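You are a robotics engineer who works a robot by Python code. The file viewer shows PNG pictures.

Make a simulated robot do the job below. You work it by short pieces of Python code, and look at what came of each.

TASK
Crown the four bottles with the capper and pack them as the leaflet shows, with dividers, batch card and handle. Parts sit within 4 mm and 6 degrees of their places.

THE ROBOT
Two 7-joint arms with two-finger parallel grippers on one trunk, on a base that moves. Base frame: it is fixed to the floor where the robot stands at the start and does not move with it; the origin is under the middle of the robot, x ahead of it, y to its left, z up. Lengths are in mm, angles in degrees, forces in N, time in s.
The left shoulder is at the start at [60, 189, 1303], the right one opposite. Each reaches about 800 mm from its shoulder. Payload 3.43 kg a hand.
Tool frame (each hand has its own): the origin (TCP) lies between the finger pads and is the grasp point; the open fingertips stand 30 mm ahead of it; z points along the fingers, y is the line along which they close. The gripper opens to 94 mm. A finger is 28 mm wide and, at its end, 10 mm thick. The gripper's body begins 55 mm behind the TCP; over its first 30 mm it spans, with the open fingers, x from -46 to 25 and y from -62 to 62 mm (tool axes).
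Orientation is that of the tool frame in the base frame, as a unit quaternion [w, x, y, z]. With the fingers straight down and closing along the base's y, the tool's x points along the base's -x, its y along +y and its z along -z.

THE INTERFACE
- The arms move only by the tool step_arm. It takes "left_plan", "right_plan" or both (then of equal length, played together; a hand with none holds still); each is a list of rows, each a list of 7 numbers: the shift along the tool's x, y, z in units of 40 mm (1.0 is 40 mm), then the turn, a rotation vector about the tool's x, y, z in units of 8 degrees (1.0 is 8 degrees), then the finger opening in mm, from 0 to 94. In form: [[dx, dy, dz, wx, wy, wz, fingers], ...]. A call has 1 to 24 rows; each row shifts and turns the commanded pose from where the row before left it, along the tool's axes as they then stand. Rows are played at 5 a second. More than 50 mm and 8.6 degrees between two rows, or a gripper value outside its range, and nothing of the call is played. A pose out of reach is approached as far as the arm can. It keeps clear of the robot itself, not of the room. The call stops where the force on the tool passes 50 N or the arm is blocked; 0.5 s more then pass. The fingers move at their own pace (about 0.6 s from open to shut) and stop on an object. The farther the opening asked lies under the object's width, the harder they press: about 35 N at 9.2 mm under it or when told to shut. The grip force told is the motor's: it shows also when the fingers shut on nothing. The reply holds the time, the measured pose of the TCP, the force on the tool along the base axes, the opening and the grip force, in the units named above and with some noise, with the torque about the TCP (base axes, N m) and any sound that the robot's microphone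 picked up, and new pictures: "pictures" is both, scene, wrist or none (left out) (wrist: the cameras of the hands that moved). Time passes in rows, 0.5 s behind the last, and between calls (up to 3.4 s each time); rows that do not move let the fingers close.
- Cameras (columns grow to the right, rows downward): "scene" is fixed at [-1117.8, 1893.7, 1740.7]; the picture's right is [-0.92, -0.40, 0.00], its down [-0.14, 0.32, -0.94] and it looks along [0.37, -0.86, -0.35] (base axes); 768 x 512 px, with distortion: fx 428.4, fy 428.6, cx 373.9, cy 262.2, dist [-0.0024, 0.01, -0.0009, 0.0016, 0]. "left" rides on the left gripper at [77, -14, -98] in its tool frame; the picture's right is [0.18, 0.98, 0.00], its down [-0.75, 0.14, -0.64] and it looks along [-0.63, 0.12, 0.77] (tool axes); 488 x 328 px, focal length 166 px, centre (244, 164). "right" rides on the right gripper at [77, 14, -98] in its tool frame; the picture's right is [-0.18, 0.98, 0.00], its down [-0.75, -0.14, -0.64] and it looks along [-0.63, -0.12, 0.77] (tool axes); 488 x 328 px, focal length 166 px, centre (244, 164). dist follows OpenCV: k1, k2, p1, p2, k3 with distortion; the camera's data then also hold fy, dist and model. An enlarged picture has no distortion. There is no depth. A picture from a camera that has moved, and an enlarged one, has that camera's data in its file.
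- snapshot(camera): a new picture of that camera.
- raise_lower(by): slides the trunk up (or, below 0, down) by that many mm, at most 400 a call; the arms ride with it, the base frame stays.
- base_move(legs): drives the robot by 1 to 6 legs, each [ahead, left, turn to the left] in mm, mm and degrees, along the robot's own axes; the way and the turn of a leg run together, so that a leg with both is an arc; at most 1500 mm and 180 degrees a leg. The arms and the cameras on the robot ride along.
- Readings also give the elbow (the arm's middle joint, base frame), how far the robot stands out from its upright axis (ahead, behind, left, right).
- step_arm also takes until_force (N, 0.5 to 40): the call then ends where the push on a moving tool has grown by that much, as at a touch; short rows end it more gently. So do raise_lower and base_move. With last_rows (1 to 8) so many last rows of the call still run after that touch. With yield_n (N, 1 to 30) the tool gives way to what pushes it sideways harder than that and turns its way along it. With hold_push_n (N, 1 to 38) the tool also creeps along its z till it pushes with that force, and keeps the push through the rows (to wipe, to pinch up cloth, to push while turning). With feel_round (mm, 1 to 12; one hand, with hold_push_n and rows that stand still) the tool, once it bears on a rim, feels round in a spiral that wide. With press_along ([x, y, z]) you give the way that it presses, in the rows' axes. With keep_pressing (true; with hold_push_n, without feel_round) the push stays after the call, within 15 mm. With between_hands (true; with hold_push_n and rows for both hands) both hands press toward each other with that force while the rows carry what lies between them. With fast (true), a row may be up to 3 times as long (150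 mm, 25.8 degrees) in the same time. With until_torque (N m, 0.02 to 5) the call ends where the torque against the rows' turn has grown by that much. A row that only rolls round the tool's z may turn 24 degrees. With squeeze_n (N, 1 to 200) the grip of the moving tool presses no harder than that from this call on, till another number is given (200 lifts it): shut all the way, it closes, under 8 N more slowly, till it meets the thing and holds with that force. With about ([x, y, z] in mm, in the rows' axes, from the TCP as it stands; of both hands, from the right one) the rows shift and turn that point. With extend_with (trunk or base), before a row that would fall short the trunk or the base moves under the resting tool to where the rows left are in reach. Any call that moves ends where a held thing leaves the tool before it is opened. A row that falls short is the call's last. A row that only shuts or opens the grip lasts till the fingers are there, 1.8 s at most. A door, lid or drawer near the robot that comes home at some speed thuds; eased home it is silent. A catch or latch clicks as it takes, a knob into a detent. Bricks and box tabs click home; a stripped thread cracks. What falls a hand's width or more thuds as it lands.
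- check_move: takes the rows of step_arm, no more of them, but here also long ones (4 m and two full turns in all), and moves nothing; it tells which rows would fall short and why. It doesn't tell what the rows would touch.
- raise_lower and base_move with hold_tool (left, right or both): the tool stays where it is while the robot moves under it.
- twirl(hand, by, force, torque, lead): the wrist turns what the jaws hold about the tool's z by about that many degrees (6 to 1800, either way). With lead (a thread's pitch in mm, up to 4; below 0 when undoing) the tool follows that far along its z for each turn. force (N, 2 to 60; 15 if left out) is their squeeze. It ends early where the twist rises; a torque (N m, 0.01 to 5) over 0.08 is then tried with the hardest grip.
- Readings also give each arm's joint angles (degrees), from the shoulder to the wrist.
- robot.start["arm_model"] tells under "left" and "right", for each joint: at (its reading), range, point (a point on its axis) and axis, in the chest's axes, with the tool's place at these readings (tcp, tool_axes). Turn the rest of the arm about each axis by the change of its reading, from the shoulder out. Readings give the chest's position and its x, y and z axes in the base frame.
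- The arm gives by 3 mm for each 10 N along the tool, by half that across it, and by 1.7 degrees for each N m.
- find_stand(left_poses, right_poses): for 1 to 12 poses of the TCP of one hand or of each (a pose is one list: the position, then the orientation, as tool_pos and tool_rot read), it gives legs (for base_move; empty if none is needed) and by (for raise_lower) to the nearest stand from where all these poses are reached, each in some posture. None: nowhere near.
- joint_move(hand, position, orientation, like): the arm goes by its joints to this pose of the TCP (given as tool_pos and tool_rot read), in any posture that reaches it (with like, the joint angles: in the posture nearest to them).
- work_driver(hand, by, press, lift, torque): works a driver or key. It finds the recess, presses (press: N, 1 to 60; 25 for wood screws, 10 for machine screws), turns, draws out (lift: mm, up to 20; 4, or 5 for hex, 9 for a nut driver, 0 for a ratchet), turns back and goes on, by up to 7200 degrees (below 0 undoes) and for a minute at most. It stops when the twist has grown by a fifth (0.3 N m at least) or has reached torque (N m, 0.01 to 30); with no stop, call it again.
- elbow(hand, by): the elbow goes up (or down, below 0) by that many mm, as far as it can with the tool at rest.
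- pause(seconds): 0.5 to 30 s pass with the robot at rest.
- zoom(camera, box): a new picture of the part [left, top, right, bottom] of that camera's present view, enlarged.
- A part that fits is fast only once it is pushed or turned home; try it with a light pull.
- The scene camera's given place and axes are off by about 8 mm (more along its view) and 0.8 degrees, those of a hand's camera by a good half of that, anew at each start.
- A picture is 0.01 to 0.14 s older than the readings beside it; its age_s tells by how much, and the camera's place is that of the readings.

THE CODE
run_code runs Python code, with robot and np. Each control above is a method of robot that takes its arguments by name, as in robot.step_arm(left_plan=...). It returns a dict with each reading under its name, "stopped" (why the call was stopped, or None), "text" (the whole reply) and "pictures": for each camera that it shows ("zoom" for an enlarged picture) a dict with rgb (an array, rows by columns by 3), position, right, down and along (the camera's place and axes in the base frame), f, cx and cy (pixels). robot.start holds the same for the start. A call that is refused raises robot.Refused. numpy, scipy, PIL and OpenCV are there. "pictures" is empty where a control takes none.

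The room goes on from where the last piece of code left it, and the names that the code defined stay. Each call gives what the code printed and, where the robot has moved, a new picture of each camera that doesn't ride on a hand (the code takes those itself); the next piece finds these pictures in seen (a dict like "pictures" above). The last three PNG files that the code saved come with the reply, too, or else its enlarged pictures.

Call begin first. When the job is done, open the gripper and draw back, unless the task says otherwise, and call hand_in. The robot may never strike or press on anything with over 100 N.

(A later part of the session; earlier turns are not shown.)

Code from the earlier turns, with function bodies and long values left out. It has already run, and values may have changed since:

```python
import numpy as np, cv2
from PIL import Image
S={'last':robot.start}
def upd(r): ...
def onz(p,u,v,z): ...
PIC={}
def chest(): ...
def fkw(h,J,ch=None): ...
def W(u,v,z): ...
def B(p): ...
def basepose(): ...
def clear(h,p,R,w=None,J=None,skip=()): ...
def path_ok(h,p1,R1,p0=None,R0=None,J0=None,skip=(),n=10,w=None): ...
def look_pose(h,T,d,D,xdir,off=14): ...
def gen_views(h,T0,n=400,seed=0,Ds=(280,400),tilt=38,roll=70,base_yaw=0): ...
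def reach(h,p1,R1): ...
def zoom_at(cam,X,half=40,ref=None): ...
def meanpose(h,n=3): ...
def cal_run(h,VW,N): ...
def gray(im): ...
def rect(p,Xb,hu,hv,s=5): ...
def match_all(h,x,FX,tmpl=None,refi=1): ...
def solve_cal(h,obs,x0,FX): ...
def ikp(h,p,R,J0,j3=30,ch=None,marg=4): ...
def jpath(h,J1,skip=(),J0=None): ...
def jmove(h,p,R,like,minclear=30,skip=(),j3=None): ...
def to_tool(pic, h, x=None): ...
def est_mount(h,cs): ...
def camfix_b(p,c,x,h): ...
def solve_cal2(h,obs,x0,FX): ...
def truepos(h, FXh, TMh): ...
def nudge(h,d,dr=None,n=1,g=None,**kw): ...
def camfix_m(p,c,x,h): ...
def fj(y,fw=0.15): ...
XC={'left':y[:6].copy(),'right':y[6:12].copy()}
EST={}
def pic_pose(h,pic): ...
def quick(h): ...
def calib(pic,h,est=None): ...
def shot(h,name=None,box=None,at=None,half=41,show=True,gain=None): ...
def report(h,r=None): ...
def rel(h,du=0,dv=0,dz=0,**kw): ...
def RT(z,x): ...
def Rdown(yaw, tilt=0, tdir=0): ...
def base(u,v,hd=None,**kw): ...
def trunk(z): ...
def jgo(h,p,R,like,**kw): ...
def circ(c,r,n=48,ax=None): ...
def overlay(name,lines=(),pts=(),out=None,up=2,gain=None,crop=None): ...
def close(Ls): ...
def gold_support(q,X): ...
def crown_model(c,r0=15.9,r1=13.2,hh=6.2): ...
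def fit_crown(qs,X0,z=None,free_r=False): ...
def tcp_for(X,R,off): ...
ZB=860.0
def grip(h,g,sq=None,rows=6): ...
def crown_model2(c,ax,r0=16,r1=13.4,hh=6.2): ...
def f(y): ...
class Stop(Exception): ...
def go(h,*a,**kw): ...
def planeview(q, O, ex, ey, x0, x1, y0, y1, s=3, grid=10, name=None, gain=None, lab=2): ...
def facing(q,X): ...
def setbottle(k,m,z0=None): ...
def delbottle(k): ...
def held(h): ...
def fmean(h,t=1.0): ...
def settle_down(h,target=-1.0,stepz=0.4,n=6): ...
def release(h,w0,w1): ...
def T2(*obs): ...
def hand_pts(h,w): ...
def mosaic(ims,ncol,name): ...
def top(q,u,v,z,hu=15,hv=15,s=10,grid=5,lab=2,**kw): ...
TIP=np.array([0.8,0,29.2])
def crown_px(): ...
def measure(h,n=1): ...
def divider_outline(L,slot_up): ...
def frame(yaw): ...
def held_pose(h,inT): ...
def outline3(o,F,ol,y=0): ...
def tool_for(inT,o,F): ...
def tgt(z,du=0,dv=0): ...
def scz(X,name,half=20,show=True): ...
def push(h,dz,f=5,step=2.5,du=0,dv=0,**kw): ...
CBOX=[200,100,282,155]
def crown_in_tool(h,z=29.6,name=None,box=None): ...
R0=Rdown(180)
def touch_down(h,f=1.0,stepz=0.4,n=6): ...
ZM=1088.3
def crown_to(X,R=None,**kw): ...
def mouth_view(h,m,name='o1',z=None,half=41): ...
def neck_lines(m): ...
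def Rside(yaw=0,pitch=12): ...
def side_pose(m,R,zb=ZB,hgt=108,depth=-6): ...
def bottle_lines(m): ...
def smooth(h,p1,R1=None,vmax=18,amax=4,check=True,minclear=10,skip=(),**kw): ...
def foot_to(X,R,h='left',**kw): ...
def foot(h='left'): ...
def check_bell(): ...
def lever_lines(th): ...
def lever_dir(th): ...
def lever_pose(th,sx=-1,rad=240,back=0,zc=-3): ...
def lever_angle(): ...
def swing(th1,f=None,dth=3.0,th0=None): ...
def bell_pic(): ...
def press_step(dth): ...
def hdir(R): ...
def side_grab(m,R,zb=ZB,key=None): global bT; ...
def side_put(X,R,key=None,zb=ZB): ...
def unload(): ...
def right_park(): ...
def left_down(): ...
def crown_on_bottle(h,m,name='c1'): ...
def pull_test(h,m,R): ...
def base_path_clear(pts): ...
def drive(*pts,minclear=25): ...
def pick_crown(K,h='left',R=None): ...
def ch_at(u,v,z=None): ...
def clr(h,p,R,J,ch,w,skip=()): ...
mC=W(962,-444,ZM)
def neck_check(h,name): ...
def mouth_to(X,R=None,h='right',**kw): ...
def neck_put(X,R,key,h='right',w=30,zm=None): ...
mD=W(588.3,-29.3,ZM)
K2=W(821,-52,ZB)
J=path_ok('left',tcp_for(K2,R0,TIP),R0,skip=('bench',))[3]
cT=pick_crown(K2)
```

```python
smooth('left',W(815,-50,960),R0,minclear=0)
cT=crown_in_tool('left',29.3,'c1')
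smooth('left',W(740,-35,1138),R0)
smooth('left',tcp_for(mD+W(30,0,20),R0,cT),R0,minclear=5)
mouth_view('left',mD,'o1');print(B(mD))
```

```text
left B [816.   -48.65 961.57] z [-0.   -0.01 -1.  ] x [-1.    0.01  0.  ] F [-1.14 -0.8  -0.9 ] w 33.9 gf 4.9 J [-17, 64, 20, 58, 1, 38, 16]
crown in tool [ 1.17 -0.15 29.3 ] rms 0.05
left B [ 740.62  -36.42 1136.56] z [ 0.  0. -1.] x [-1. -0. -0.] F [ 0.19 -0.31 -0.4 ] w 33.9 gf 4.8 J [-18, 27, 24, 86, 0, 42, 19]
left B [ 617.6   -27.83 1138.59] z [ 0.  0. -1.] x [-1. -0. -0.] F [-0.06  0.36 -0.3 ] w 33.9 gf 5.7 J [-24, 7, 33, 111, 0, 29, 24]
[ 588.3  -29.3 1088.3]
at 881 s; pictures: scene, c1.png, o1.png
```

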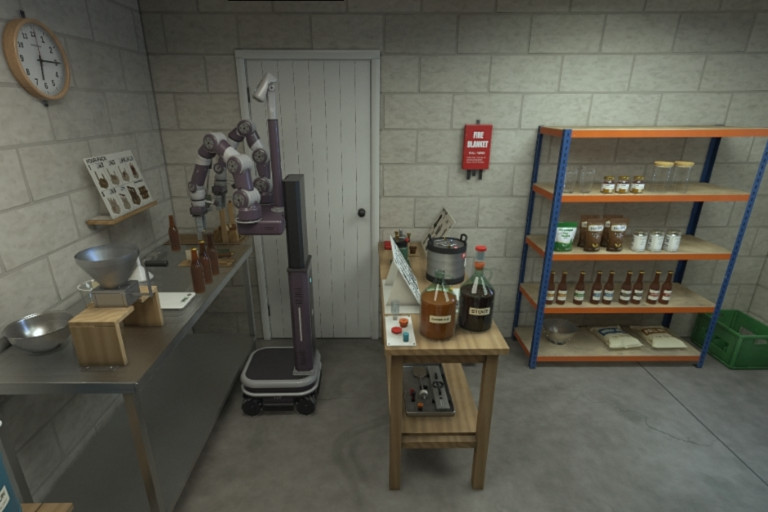

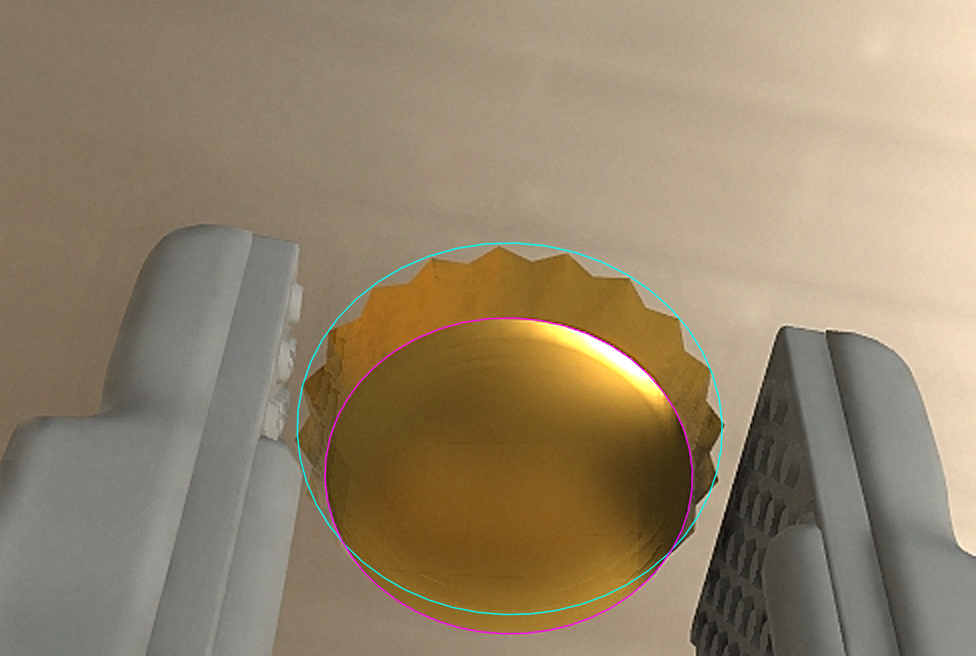

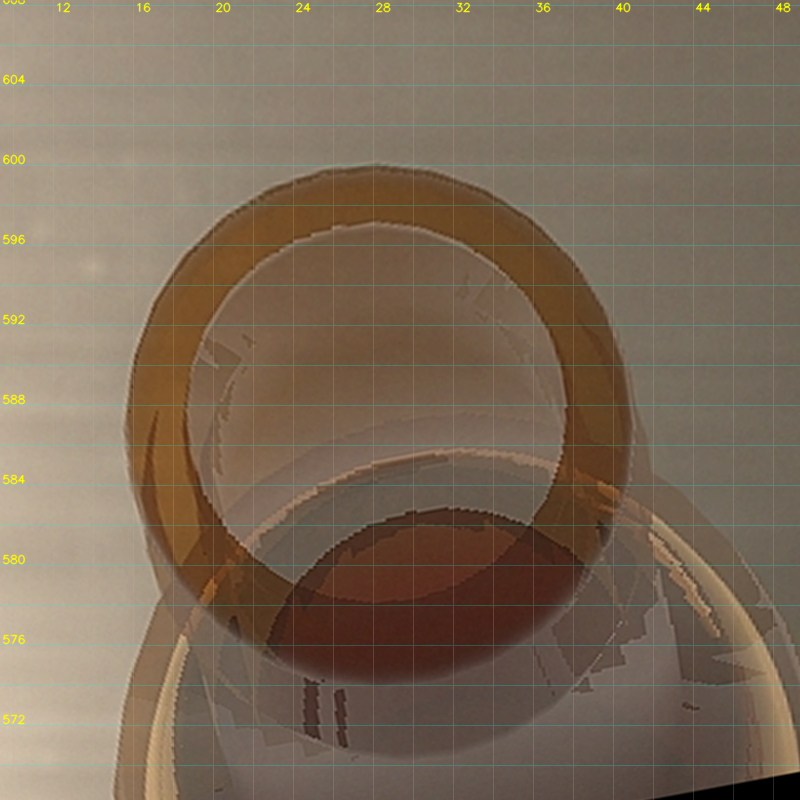

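```python
def set_crown(mm,du=-0.6):
    m=mm+W(du,0,0)
    crown_to(m+[0,0,14],check=False,step=10)
    crown_to(m+[0,0,4],check=False,step=5,fine=1)
    p,R=measure('left');print(B(p+R@cT)-B(mm))
    push('left',-12,2.5,1.0)
    p,R=measure('left');print('rel',B(p+R@cT)-B(mm),fmean('left'))
    q=shot('left','c1',box=CBOX,show=False);qt=to_tool(q,'left',XC['left']);ax=np.array([0,0,-1.]);c=cT
    overlay(qt,[close(circ(c,16,ax=ax)),close(circ(c+6.2*ax,13.4,ax=ax))],out='c1')
mD=W(587.7,-28.1,ZM);set_crown(mD)
```

```text
left B [ 588.4   -28.85 1131.24] z [ 0.  0. -1.] x [-1.    0.01 -0.  ] F [0.6  0.83 0.8 ] w 33.9 gf 4.5 J [-27, 4, 35, 116, 0, 25, 27]
left B [ 588.27  -27.95 1121.6 ] z [ 0.  0. -1.] x [-1.  0.  0.] F [-0.59  0.16  0.1 ] w 33.9 gf 5.1 J [-27, 5, 36, 116, 0, 23, 27]
[-0.9  -0.61  3.62]
moved [-1.84  0.54 -6.72] now [ 586.17  -28.06 1114.5 ] F [ 0.4  -0.08  0.04] T [-0.01 -0.   -0.01] | stopped in row 11 (left hand): the force on the tool changed []
rel [-2.44 -0.44 -2.8 ] [ 0.59 -0.15  0.14]
at 889 s; pictures: scene, c1.png
```

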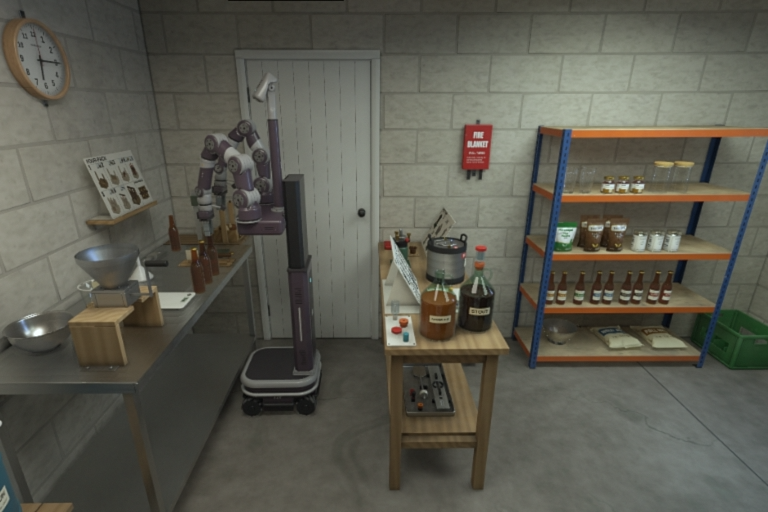

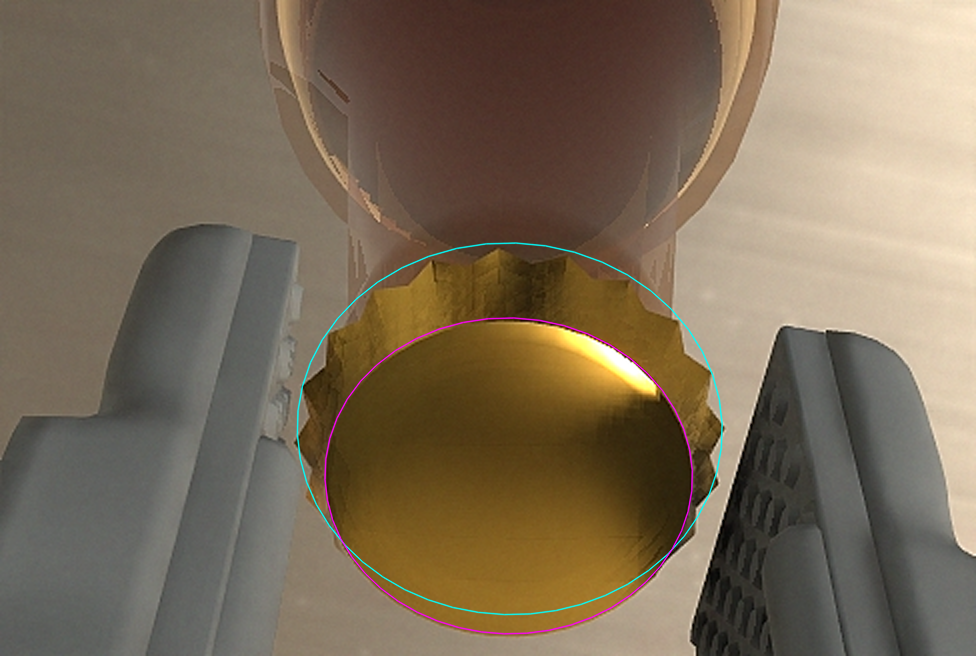

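```python
release('left',34,48)
rel('left',dz=25,n=4,check=False)
c=crown_on_bottle('left',mD,'c1')
scz(mD+W(0,60,0),'c3',14)
```

```text
released w 48.1 [-0.22 -0.01  0.1 ] None []
left B [ 586.47  -28.46 1139.8 ] z [-0.  0. -1.] x [-1. -0.  0.] F [-0.93 -0.35 -0.1 ] w 48.1 gf 0.1 J [-26, 2, 35, 117, 0, 26, 26]
crown at [ 587.36  -28.49 1083.8 ] med res 0.11
at 893 s; pictures: scene, c1.png, c3.png
```

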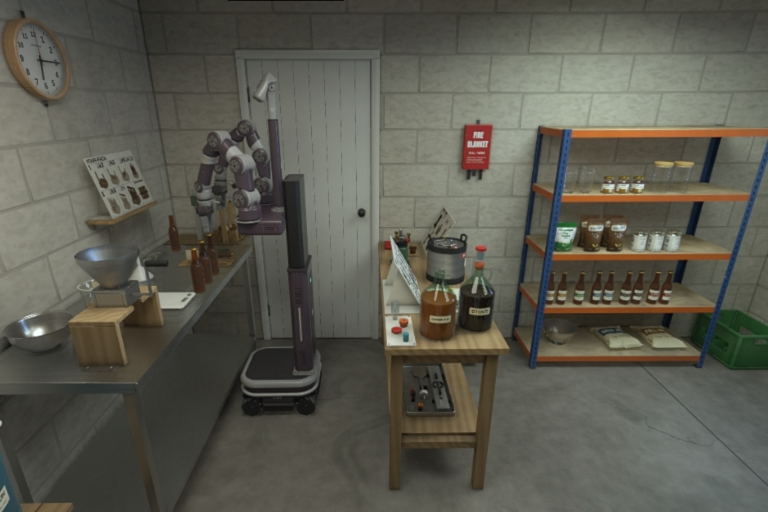

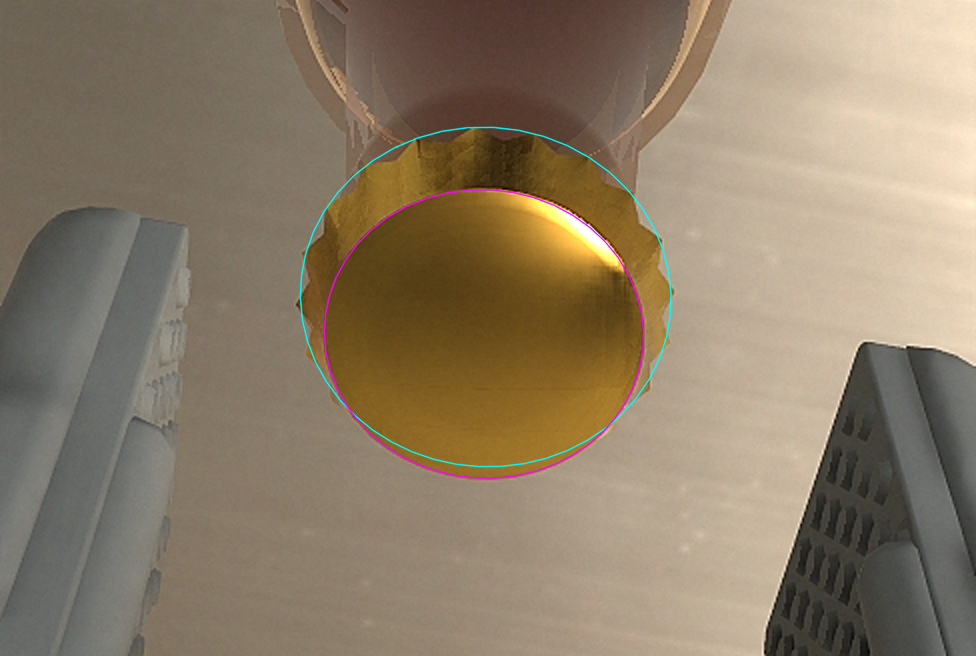

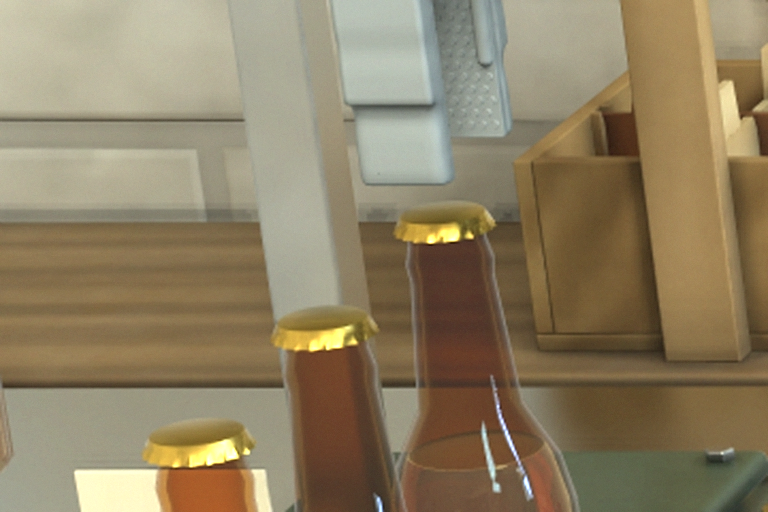

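```python
mD=W(587.5,-28.4,ZM);setbottle('bD',mD)
rel('left',dz=60,n=4,check=False)
go('left',W(585,120,1205),R0)
c0=chest();bp=basepose()[0]
for bu,bv in ((272,-380),(272,-450)):
  for cz in (1304,1380):
    ch=ch_at(bu,bv,cz)
    for tilt in (20,25,30,40,50):
      for yaw in (12,20):
        R=Rdown(180+yaw,tilt,yaw);p=tcp_for(mC+[0,0,-30],R,np.array([0.8,0,10]))
        J,e,ea=ikp('right',p,R,[-10,60,10,60,0,20,0],j3=10,ch=ch)
        print(bu,bv,cz,tilt,yaw,np.round(J),e,ea,clr('right',p,R,J,ch,60,skip=('bCn','bC')))
```

```text
left B [ 586.45  -27.76 1198.96] z [ 0.01 -0.01 -1.  ] x [-1.    0.   -0.01] F [ 0.1  -0.27 -0.3 ] w 48.1 gf 0.1 J [-26, -4, 28, 118, 0, 38, 26]
left B [ 583.97  118.17 1207.12] z [-0.  0. -1.] x [-1.  0.  0.] F [-1.13  0.19 -0.1 ] w 48.1 gf 0.1 J [5, -8, 26, 126, 0, 37, -5]
272 -380 1304 20 12 [-12.  70.  10.  37.   0.  43.  -1.] 0.0 0.0 (18.6, 'caphead', np.int64(80))
272 -380 1304 20 20 [-11.  70.  10.  36.   5.  44. -12.] 0.0 0.0 (25.9, 'caphead', np.int64(80))
272 -380 1304 25 12 [-12.  66.  10.  48.   0.  31.  -1.] 0.0 0.0 (16.3, 'caphead', np.int64(81))
272 -380 1304 25 20 [-10.  66.  10.  47.   8.  32. -16.] 0.0 0.0 (27.4, 'caphead', np.int64(81))
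272 -380 1304 30 12 [-12.  63.  10.  56.   1.  21.  -1.] 0.0 0.0 (13.1, 'caphead', np.int64(81))
272 -380 1304 30 20 [-10.  63.  10.  56.  14.  22. -21.] 0.0 0.0 (26.7, 'caphead', np.int64(81))
272 -380 1304 40 12 [-11.  60.  10.  68.  15.   1. -15.] 0.0 0.0 (14.7, 'caphead', np.int64(81))
272 -380 1304 40 20 [ -9.  61.  10.  68.  72.   7. -80.] 0.0 0.0 (31.8, 'caphead', np.int64(81))
272 -380 1304 50 12 [-11.  60.  10.  76.  -2. -17.   1.] 0.0 0.0 (13.1, 'caphead', np.int64(82))
272 -380 1304 50 20 [ -9.  61.  10.  75. -30. -18.  21.] 0.0 0.0 (35.8, 'caphead', np.int64(82))
272 -380 1380 20 12 [-12.  82.  10.  26.   0.  41.  -1.] 0.0 0.0 (19.6, 'caphead', np.int64(80))
272 -380 1380 20 20 [-11.  83.  10.  25.   5.  42. -13.] 0.0 0.0 (26.7, 'caphead', np.int64(80))
272 -380 1380 25 12 [-12.  77.  10.  40.   0.  28.  -1.] 0.0 0.0 (17.1, 'caphead', np.int64(81))
272 -380 1380 25 20 [-10.  77.  10.  40.   9.  29. -16.] 0.0 0.0 (28.1, 'caphead', np.int64(81))
272 -380 1380 30 12 [-12.  74.  10.  49.   1.  17.  -1.] 0.0 0.0 (13.6, 'caphead', np.int64(81))
272 -380 1380 30 20 [-10.  74.  10.  49.  16.  18. -24.] 0.0 0.0 (27.2, 'caphead', np.int64(81))
272 -380 1380 40 12 [-11.  72.  10.  61.  -7.  -3.   6.] 0.0 0.0 (14.2, 'caphead', np.int64(81))
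272 -380 1380 40 20 [ -9.  72.  10.  60. -74.  -7.  66.] 0.0 0.0 (31.4, 'caphead', np.int64(81))
272 -380 1380 50 12 [-11.  72.  10.  68.  -1. -20.   1.] 0.0 0.0 (13.1, 'caphead', np.int64(82))
272 -380 1380 50 20 [ -9.  73.  10.  67. -25. -21.  16.] 0.0 0.0 (35.8, 'caphead', np.int64(82))
272 -450 1304 20 12 [-18.  82.  -1.  28.  -3.  51.   8.] 0.1 0.0 (26.3, 'caphead', np.int64(81))
272 -450 1304 20 20 [-17.  81.   1.  27.   1.  51.  -3.] 0.1 0.0 (35.0, 'caphead', np.int64(81))
272 -450 1304 25 12 [-18.  71.  10.  36.  -4.  38.   9.] 0.0 0.0 (21.2, 'caphead', np.int64(81))
272 -450 1304 25 20 [-17.  71.  10.  36.   2.  38.  -4.] 0.0 0.0 (32.5, 'caphead', np.int64(81))
272 -450 1304 30 12 [-19.  67.  10.  47.  -7.  26.  12.] 0.0 0.0 (18.8, 'caphead', np.int64(81))
272 -450 1304 30 20 [-17.  67.  10.  47.   3.  26.  -6.] 0.0 0.0 (32.4, 'caphead', np.int64(81))
272 -450 1304 40 12 [-19.  63.  10.  61. -37.   7.  42.] 0.0 0.0 (16.6, 'caphead', np.int64(82))
272 -450 1304 40 20 [-17.  63.  10.  61.  19.   6. -22.] 0.0 0.0 (35.4, 'caphead', np.int64(82))
272 -450 1304 50 12 [-19.  63.  10.  70.  25. -13. -20.] 0.0 0.0 (13.1, 'caphead', np.int64(82))
272 -450 1304 50 20 [-17.  63.  10.  70. -11. -13.   9.] 0.0 0.0 (35.8, 'caphead', np.int64(82))
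272 -450 1380 20 12 [-18. 101. -12.  19.  -3.  51.   8.] 3.4 0.4 (25.0, 'caphead', np.int64(81))
272 -450 1380 20 20 [-17. 101. -12.  19.   1.  51.  -3.] 3.2 0.4 (33.8, 'caphead', np.int64(81))
272 -450 1380 25 12 [-18.  84.  10.  23.  -4.  37.   9.] 0.0 0.0 (21.2, 'caphead', np.int64(81))
272 -450 1380 25 20 [-17.  84.  10.  24.   2.  37.  -4.] 0.0 0.0 (32.5, 'caphead', np.int64(81))
272 -450 1380 30 12 [-19.  79.  10.  38.  -8.  24.  13.] 0.0 0.0 (18.7, 'caphead', np.int64(81))
272 -450 1380 30 20 [-17.  79.  10.  38.   4.  23.  -6.] 0.0 0.0 (32.4, 'caphead', np.int64(81))
272 -450 1380 40 12 [-19.  75.  10.  53. -62.   5.  67.] 0.0 0.0 (16.6, 'caphead', np.int64(82))
272 -450 1380 40 20 [-17.  75.  10.  53.  44.   3. -46.] 0.0 0.0 (35.4, 'caphead', np.int64(82))
272 -450 1380 50 12 [-19.  75.  10.  61.  20. -16. -15.] 0.0 0.0 (13.1, 'caphead', np.int64(82))
272 -450 1380 50 20 [-17.  75.  10.  61.  -9. -16.   7.] 0.0 0.0 (35.8, 'caphead', np.int64(82))
at 896 s; pictures: scene
```

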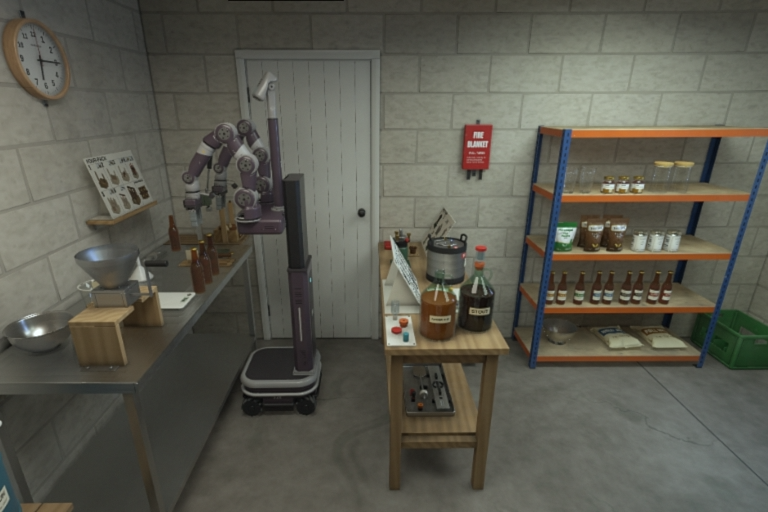

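```python
drive((215,-90),(215,-425),(270,-425))
for h in ('left','right'): quick(h);report(h)
RC=Rdown(198,25,18);off=np.array([0.8,0,15.])
go('right',W(620,-540,1200),Rdown(185,10,5),g=80)
go('right',W(800,-515,1180),Rdown(195,20,15))
go('right',tcp_for(mC+W(-35,-12,55),RC,off),RC)
mouth_view('right',mC,'o1');print(B(mC))
shot('right','d3',at=mC+[0,0,-40],half=100,show=False);overlay('d3',neck_lines(mC)+bottle_lines(mC)[:3])
```

```text
base path (np.float64(47.3), 'right', 'caphead', np.int64(66))
base [214.85 -91.66   0.  ] 24.5 None
base [ 212.62 -425.86    0.  ] 24.4 None
base [ 272.88 -428.05    0.  ] 24.2 None
left B [ 584.52 -217.08 1206.64] z [-0.01  0.   -1.  ] x [-1.    0.    0.01] F [ 0.27  0.1  -0.1 ] w 48.1 gf 0.1 J [5, -8, 25, 126, 0, 37, -4]
right B [ 591.21 -622.4  1195.56] z [ 0.1 -0.  -1. ] x [-0.99  0.03 -0.1 ] F [1.05 0.62 0.7 ] w 60.1 gf 0.1 J [2, -3, 17, 135, 0, 25, -1]
right B [ 615.87 -539.28 1199.84] z [ 0.17  0.01 -0.98] x [-0.98 -0.08 -0.17] F [-0.41  0.3  -0.6 ] w 79.9 gf 0.0 J [-16, 0, 16, 129, -5, 25, 16]
right B [ 801.75 -515.27 1180.7 ] z [ 0.33  0.09 -0.94] x [-0.91 -0.24 -0.35] F [ 0.7  -0.87 -0.1 ] w 79.9 gf 0.1 J [-11, 26, 13, 98, 4, 23, -7]
right B [ 920.31 -459.3  1157.96] z [ 0.4   0.13 -0.91] x [-0.86 -0.28 -0.42] F [0.75 0.2  0.4 ] w 79.9 gf 0.1 J [-14, 51, 5, 67, 3, 32, -6]
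[ 962.  -444.  1088.3]
at 906 s; pictures: scene, o1.png, d3.png
```

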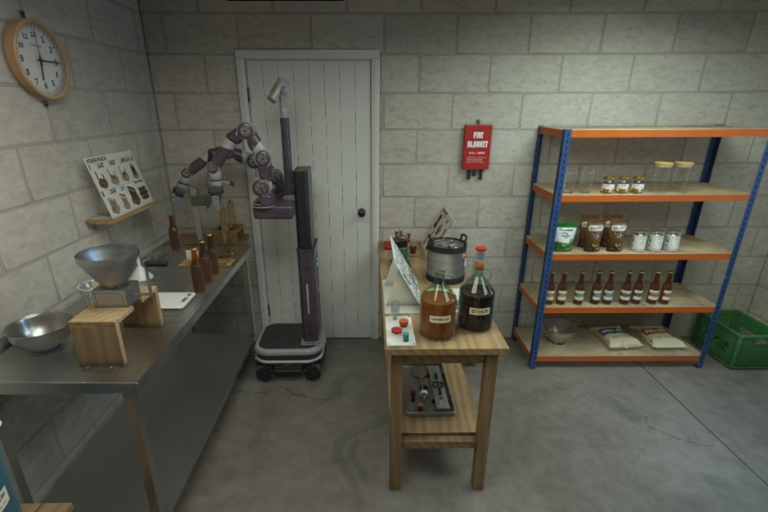

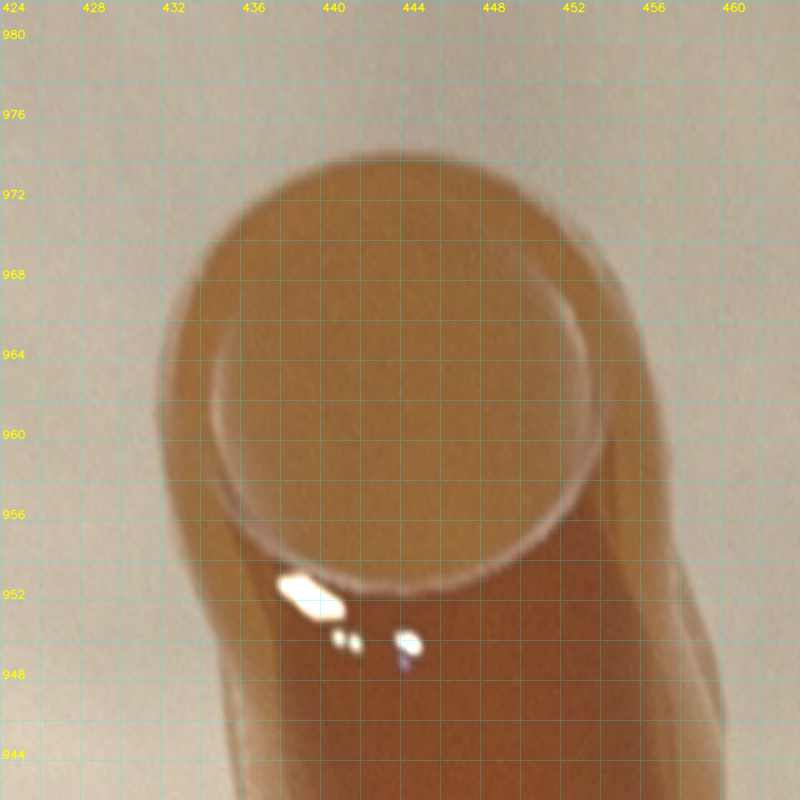

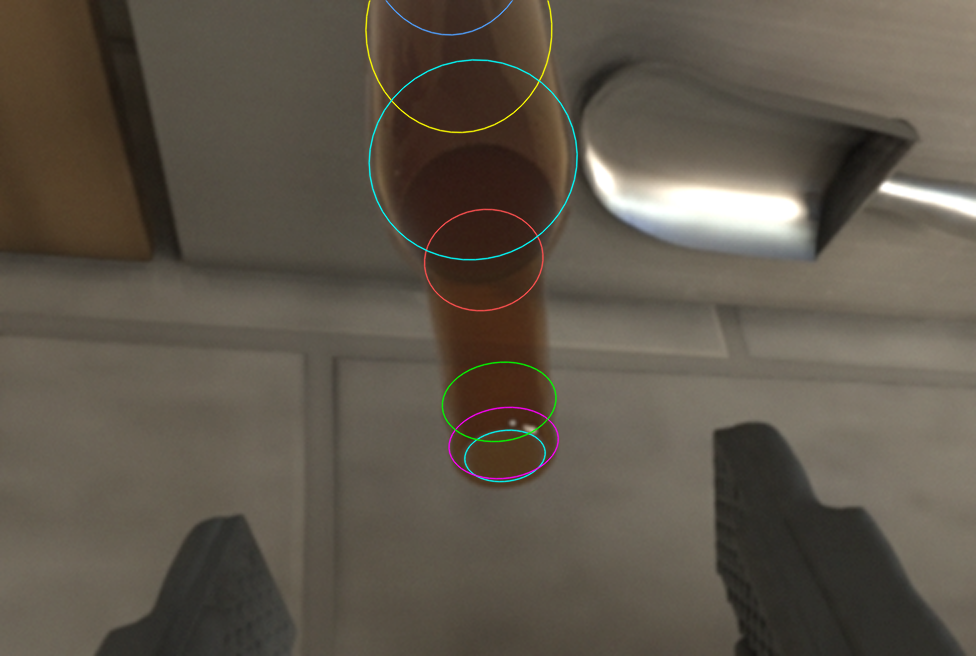

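```python
mC=W(962.1,-444.1,ZM);delbottle('bC')
gp=tcp_for(mC+[0,0,-30],RC,off)
go('right',gp-RC[:,2]*55,RC,g=62,step=15)
go('right',gp,RC,step=10,until_force=3)
go('right',gp,RC,fine=1)
measure('right');shot('right','d3',at=mC+[0,0,-25],half=80,show=False);overlay('d3',neck_lines(mC))
```

```text
right B [ 933.54 -452.22 1123.41] z [ 0.4   0.13 -0.91] x [-0.86 -0.28 -0.42] F [-0.48 -0.33  0.1 ] w 61.9 gf 0.0 J [-15, 57, 5, 61, 3, 31, -5]
right B [ 957.87 -444.7  1072.  ] z [ 0.4   0.13 -0.91] x [-0.86 -0.28 -0.42] F [0.71 0.11 0.3 ] w 61.9 gf 0.0 J [-15, 70, 2, 49, 2, 33, -5]
right B [ 956.76 -445.83 1072.23] z [ 0.4   0.13 -0.91] x [-0.86 -0.28 -0.42] F [-0.01  0.22 -0.6 ] w 61.9 gf 0.1 J [-15, 70, 3, 50, 3, 33, -5]
at 912 s; pictures: scene, d3.png
```

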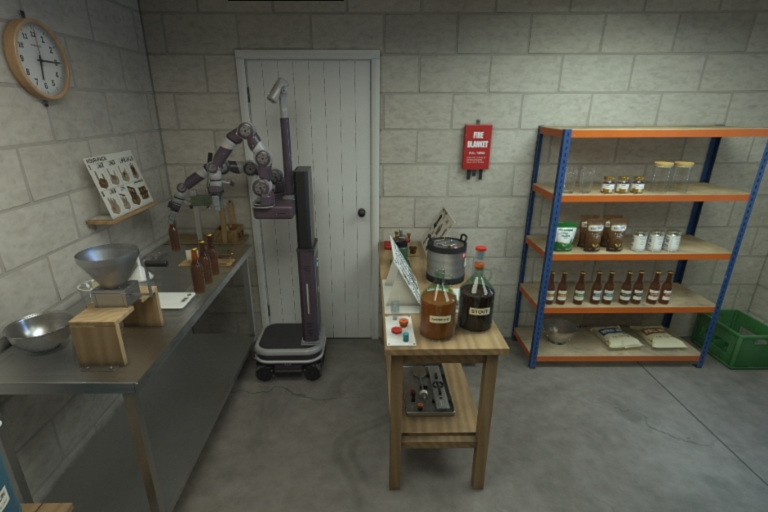

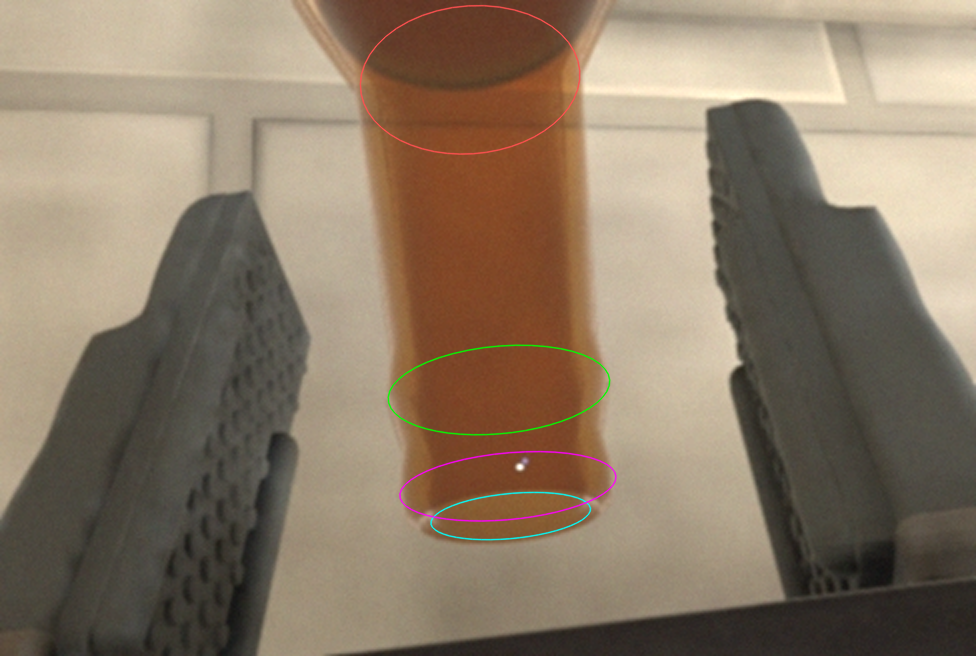

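```python
grip('right',38,12,4);grip('right',0,12,7);grip('right',0,40,4)
pG,RG=measure('right');nT=RG.T@(mC-pG);nT[1]=0;print(nT)
rel('right',dz=8,n=4);print(fmean('right',1));upd(robot.pause(seconds=2))
neck_check('right','d3');scz(mC+[0,0,-110],'e1',22)
```

```text
right w 38.3 gf 0.1 F [ 0.19 -0.12 -0.17] None
right w 30.2 gf 11.0 F [-0.22  0.26 -0.26] None
right w 30.2 gf 33.9 F [ 0.06  0.16 -2.37] None
[-12.04   0.   -11.89]
right B [ 956.29 -445.11 1080.42] z [ 0.4   0.13 -0.9 ] x [-0.86 -0.28 -0.43] F [-0.22 -0.23 -5.4 ] w 30.2 gf 34.3 J [-15, 68, 3, 51, 3, 33, -5]
[ 0.03  0.22 -4.95]
at 923 s; pictures: scene, d3.png, e1.png
```

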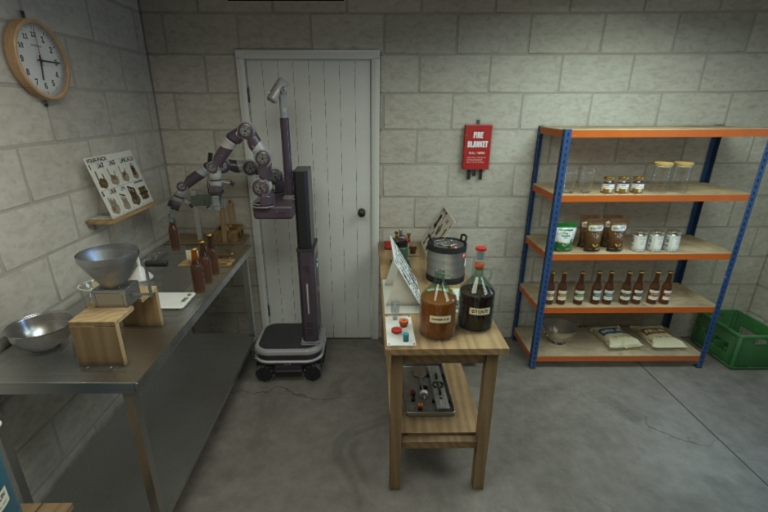

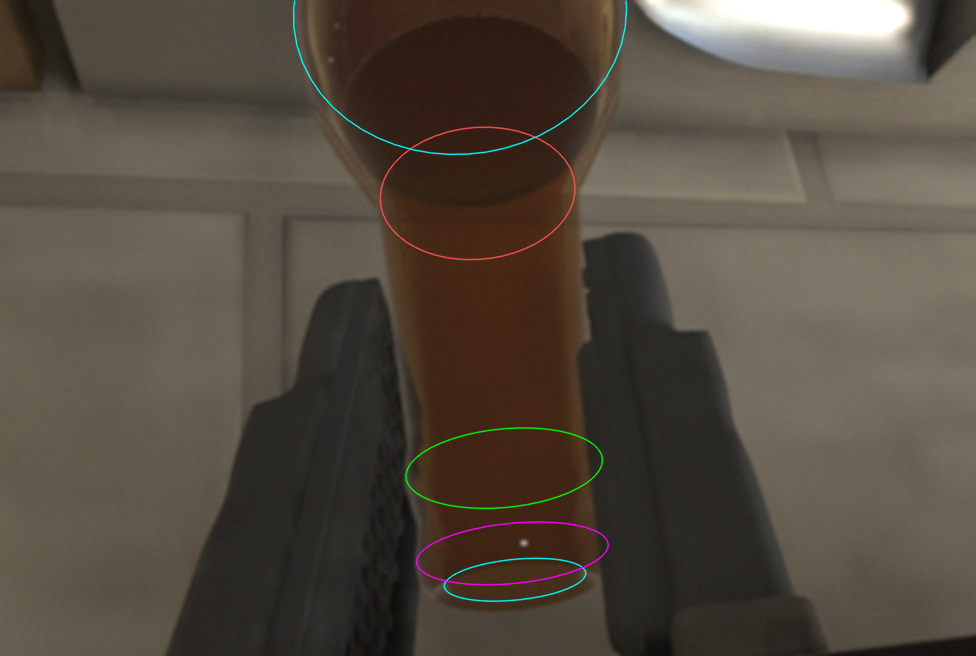

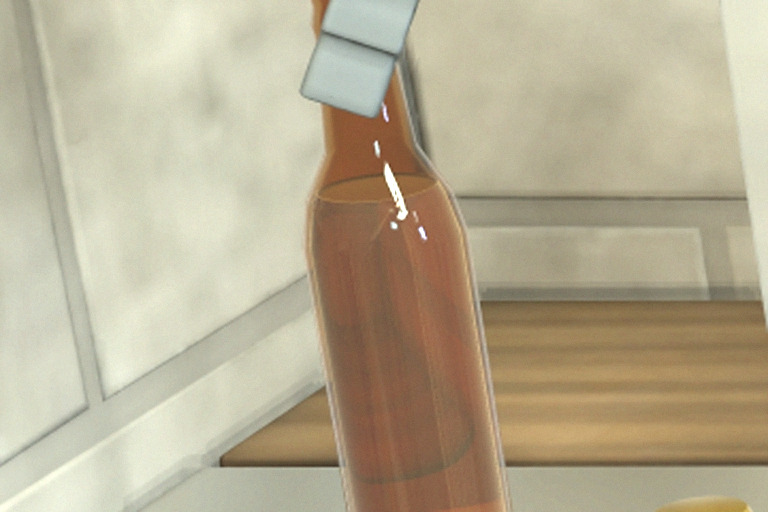

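```python
RC2=Rdown(192,25,12)
mouth_to(W(945,-465,1118),RC)
mouth_to(W(860,-503,1125),RC2)
print(fmean('right'));neck_check('right','d3')
print([ (k,v) for k,v in S['last'].items() if 'stand' in k or 'out' in k])
print(base_path_clear([(70,-425)]))
```

```text
right B [ 940.26 -465.04 1102.72] z [ 0.4   0.13 -0.91] x [-0.86 -0.28 -0.42] F [-0.68  0.2  -5.6 ] w 30.2 gf 33.7 J [-13, 60, 6, 60, 4, 30, -8]
right B [ 855.19 -506.45 1109.56] z [ 0.41  0.09 -0.91] x [-0.89 -0.19 -0.42] F [ 0.18 -0.08 -5.6 ] w 30.2 gf 33.5 J [-12, 39, 17, 86, 1, 13, -1]
[ 0.02  0.01 -4.86]
[('stands out', [612.0, 253.0, 266.0, 266.0]), ('left hand out of reach, approached as far as the arm can', 'row 1'), ("left joints allow a turn about the tool's z of", [160.0, -170.0]), ("right joints allow a turn about the tool's z of", [170.0, -170.0])]
(np.float64(46.7), 'right', 'lever', np.int64(60))
at 929 s; pictures: scene, d3.png
```

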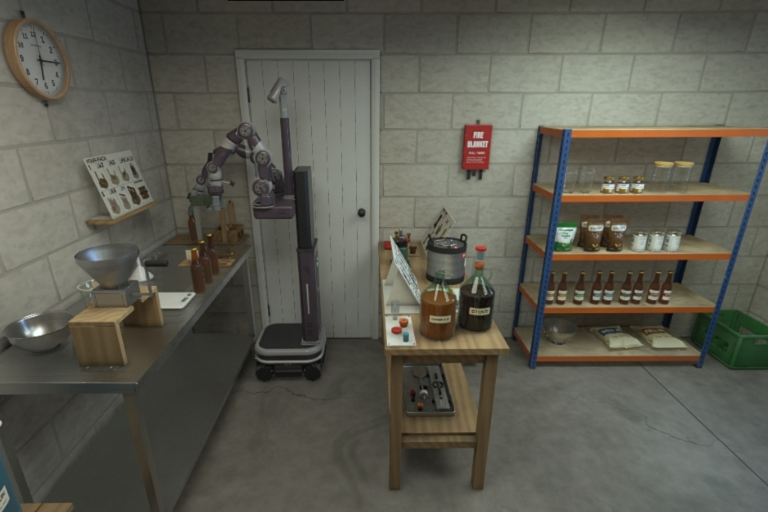

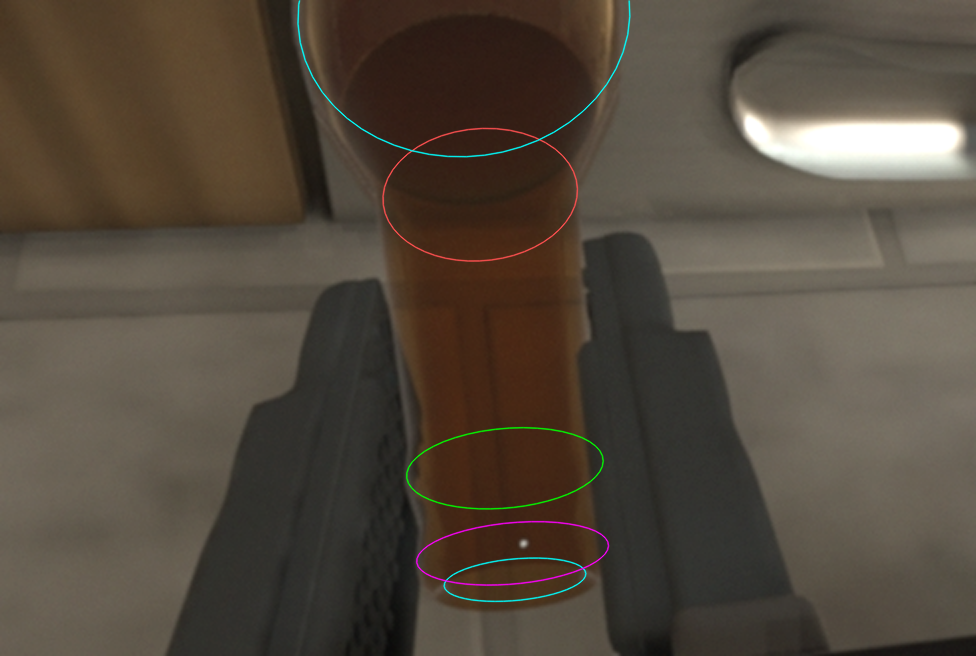

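```python
drive((30,-425))
for h in ('left','right'): quick(h);report(h)
mouth_to(W(580,-505,1115),RC2)
neck_check('right','d3');shot('right','d4')
```

```text
base path (np.float64(47.0), 'right', 'lever', np.int64(60))
base [  25.76 -423.46    0.  ] 24.4 None
left B [ 337.9  -214.78 1207.23] z [-0.  0. -1.] x [-1.    0.01  0.  ] F [0.13 0.05 0.  ] w 48.1 gf 0.1 J [5, -9, 25, 125, 0, 39, -4]
right B [ 611.04 -503.99 1109.32] z [ 0.41  0.09 -0.91] x [-0.89 -0.19 -0.42] F [-0.08 -0.41 -5.4 ] w 30.2 gf 34.3 J [-12, 39, 17, 86, 1, 13, -1]
right B [ 574.03 -505.52 1100.85] z [ 0.41  0.09 -0.91] x [-0.89 -0.19 -0.42] F [ 0.74 -0.78 -5.  ] w 30.2 gf 33.2 J [-13, 34, 21, 94, -2, 7, 2]
at 933 s; pictures: scene, d3.png, d4.png
```

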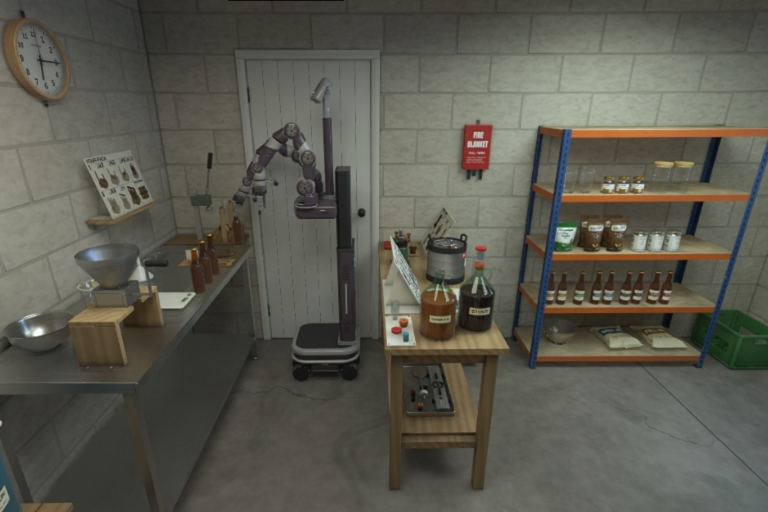

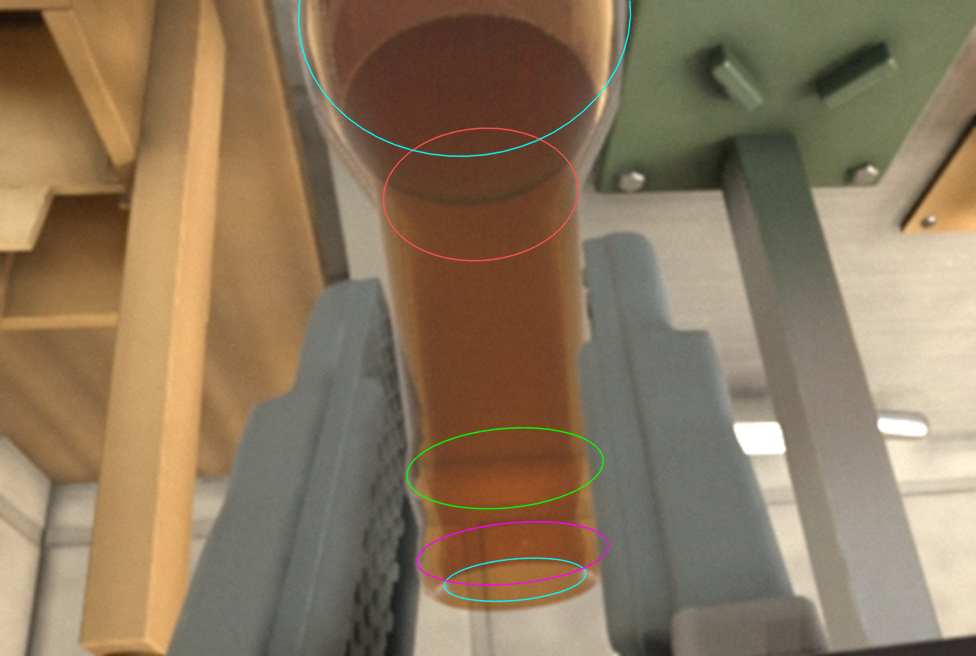

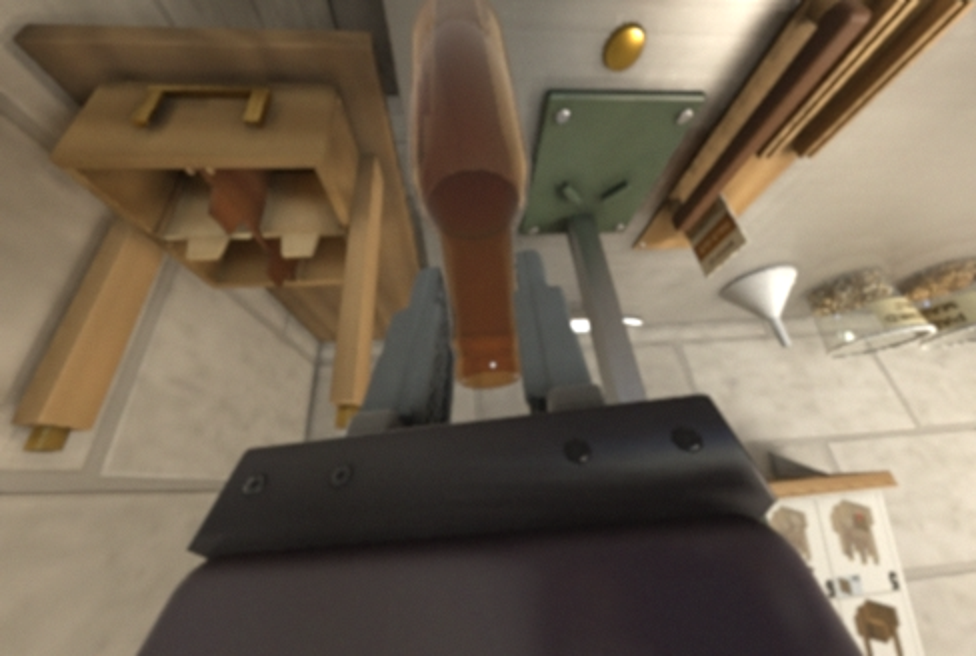

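```python
Image.fromarray(top(PIC['d4'],630,-500,ZB,110,150,3,20)).save('o1.png')
print(B(onz(PIC['d4'],624/2,46/2,ZB+4)),B(onz(PIC['d4'],384/2,10/2,ZB)),B(onz(PIC['d4'],398/2,95/2,ZB)))
```

```text
[ 591.73 -381.28  864.  ] [ 574.27 -553.55  860.  ] [ 627.56 -554.96  860.  ]
at 933 s; pictures: o1.png
```

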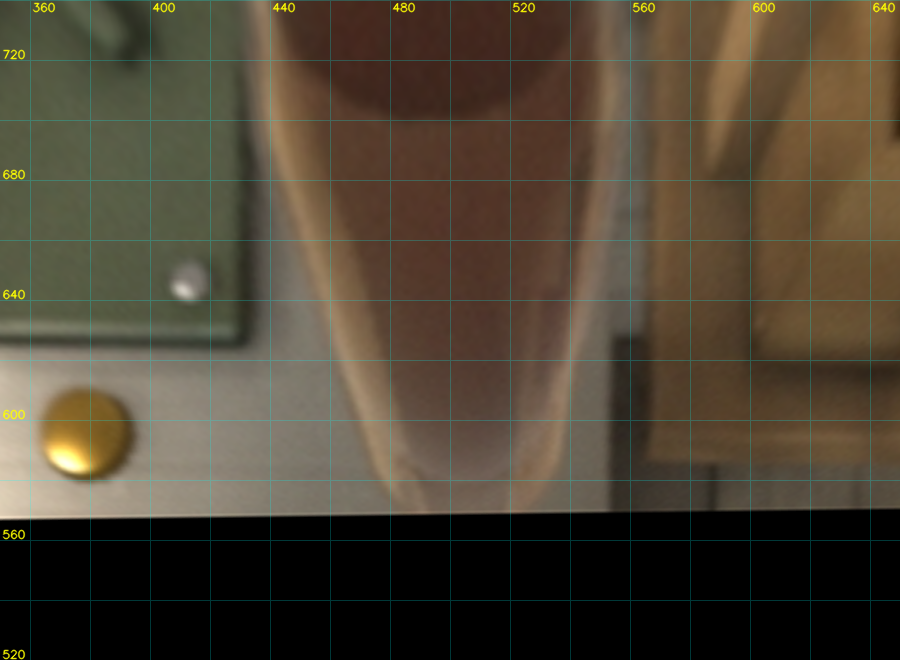

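```python
mC=neck_put(W(582,-497,0),RC2,'bC',w=31)
go('right',EST['right'][0]-RC2[:,2]*70,RC2,step=15,check=False);setbottle('bC',mC)
mouth_view('right',mC,'o1');print(B(mC))
```

```text
right B [ 575.67 -498.28 1077.56] z [ 0.41  0.09 -0.91] x [-0.89 -0.19 -0.42] F [-0.31  0.03 -5.6 ] w 30.4 gf 33.5 J [-14, 36, 23, 91, -6, 4, 8]
moved [-0.08 -0.01 -6.23] now [ 575.58 -498.29 1071.32] F [-0.38 -0.55 -3.3 ] T [-0.05  0.02  0.01] | stopped in row 7 (right hand): the force on the tool changed []
bears [ 0.05 -0.75 -0.54]
mouth [ 581.59 -496.9  1087.18]
released w 59.8 [-0.36  0.17 -1.4 ] None []
right B [ 546.76 -504.37 1132.62] z [ 0.41  0.09 -0.91] x [-0.89 -0.19 -0.42] F [-0.65 -0.69 -0.9 ] w 59.8 gf 0.1 J [-14, 25, 22, 100, -4, 8, 5]
[ 581.59 -496.9  1088.3 ]
at 944 s; pictures: scene, o1.png
```

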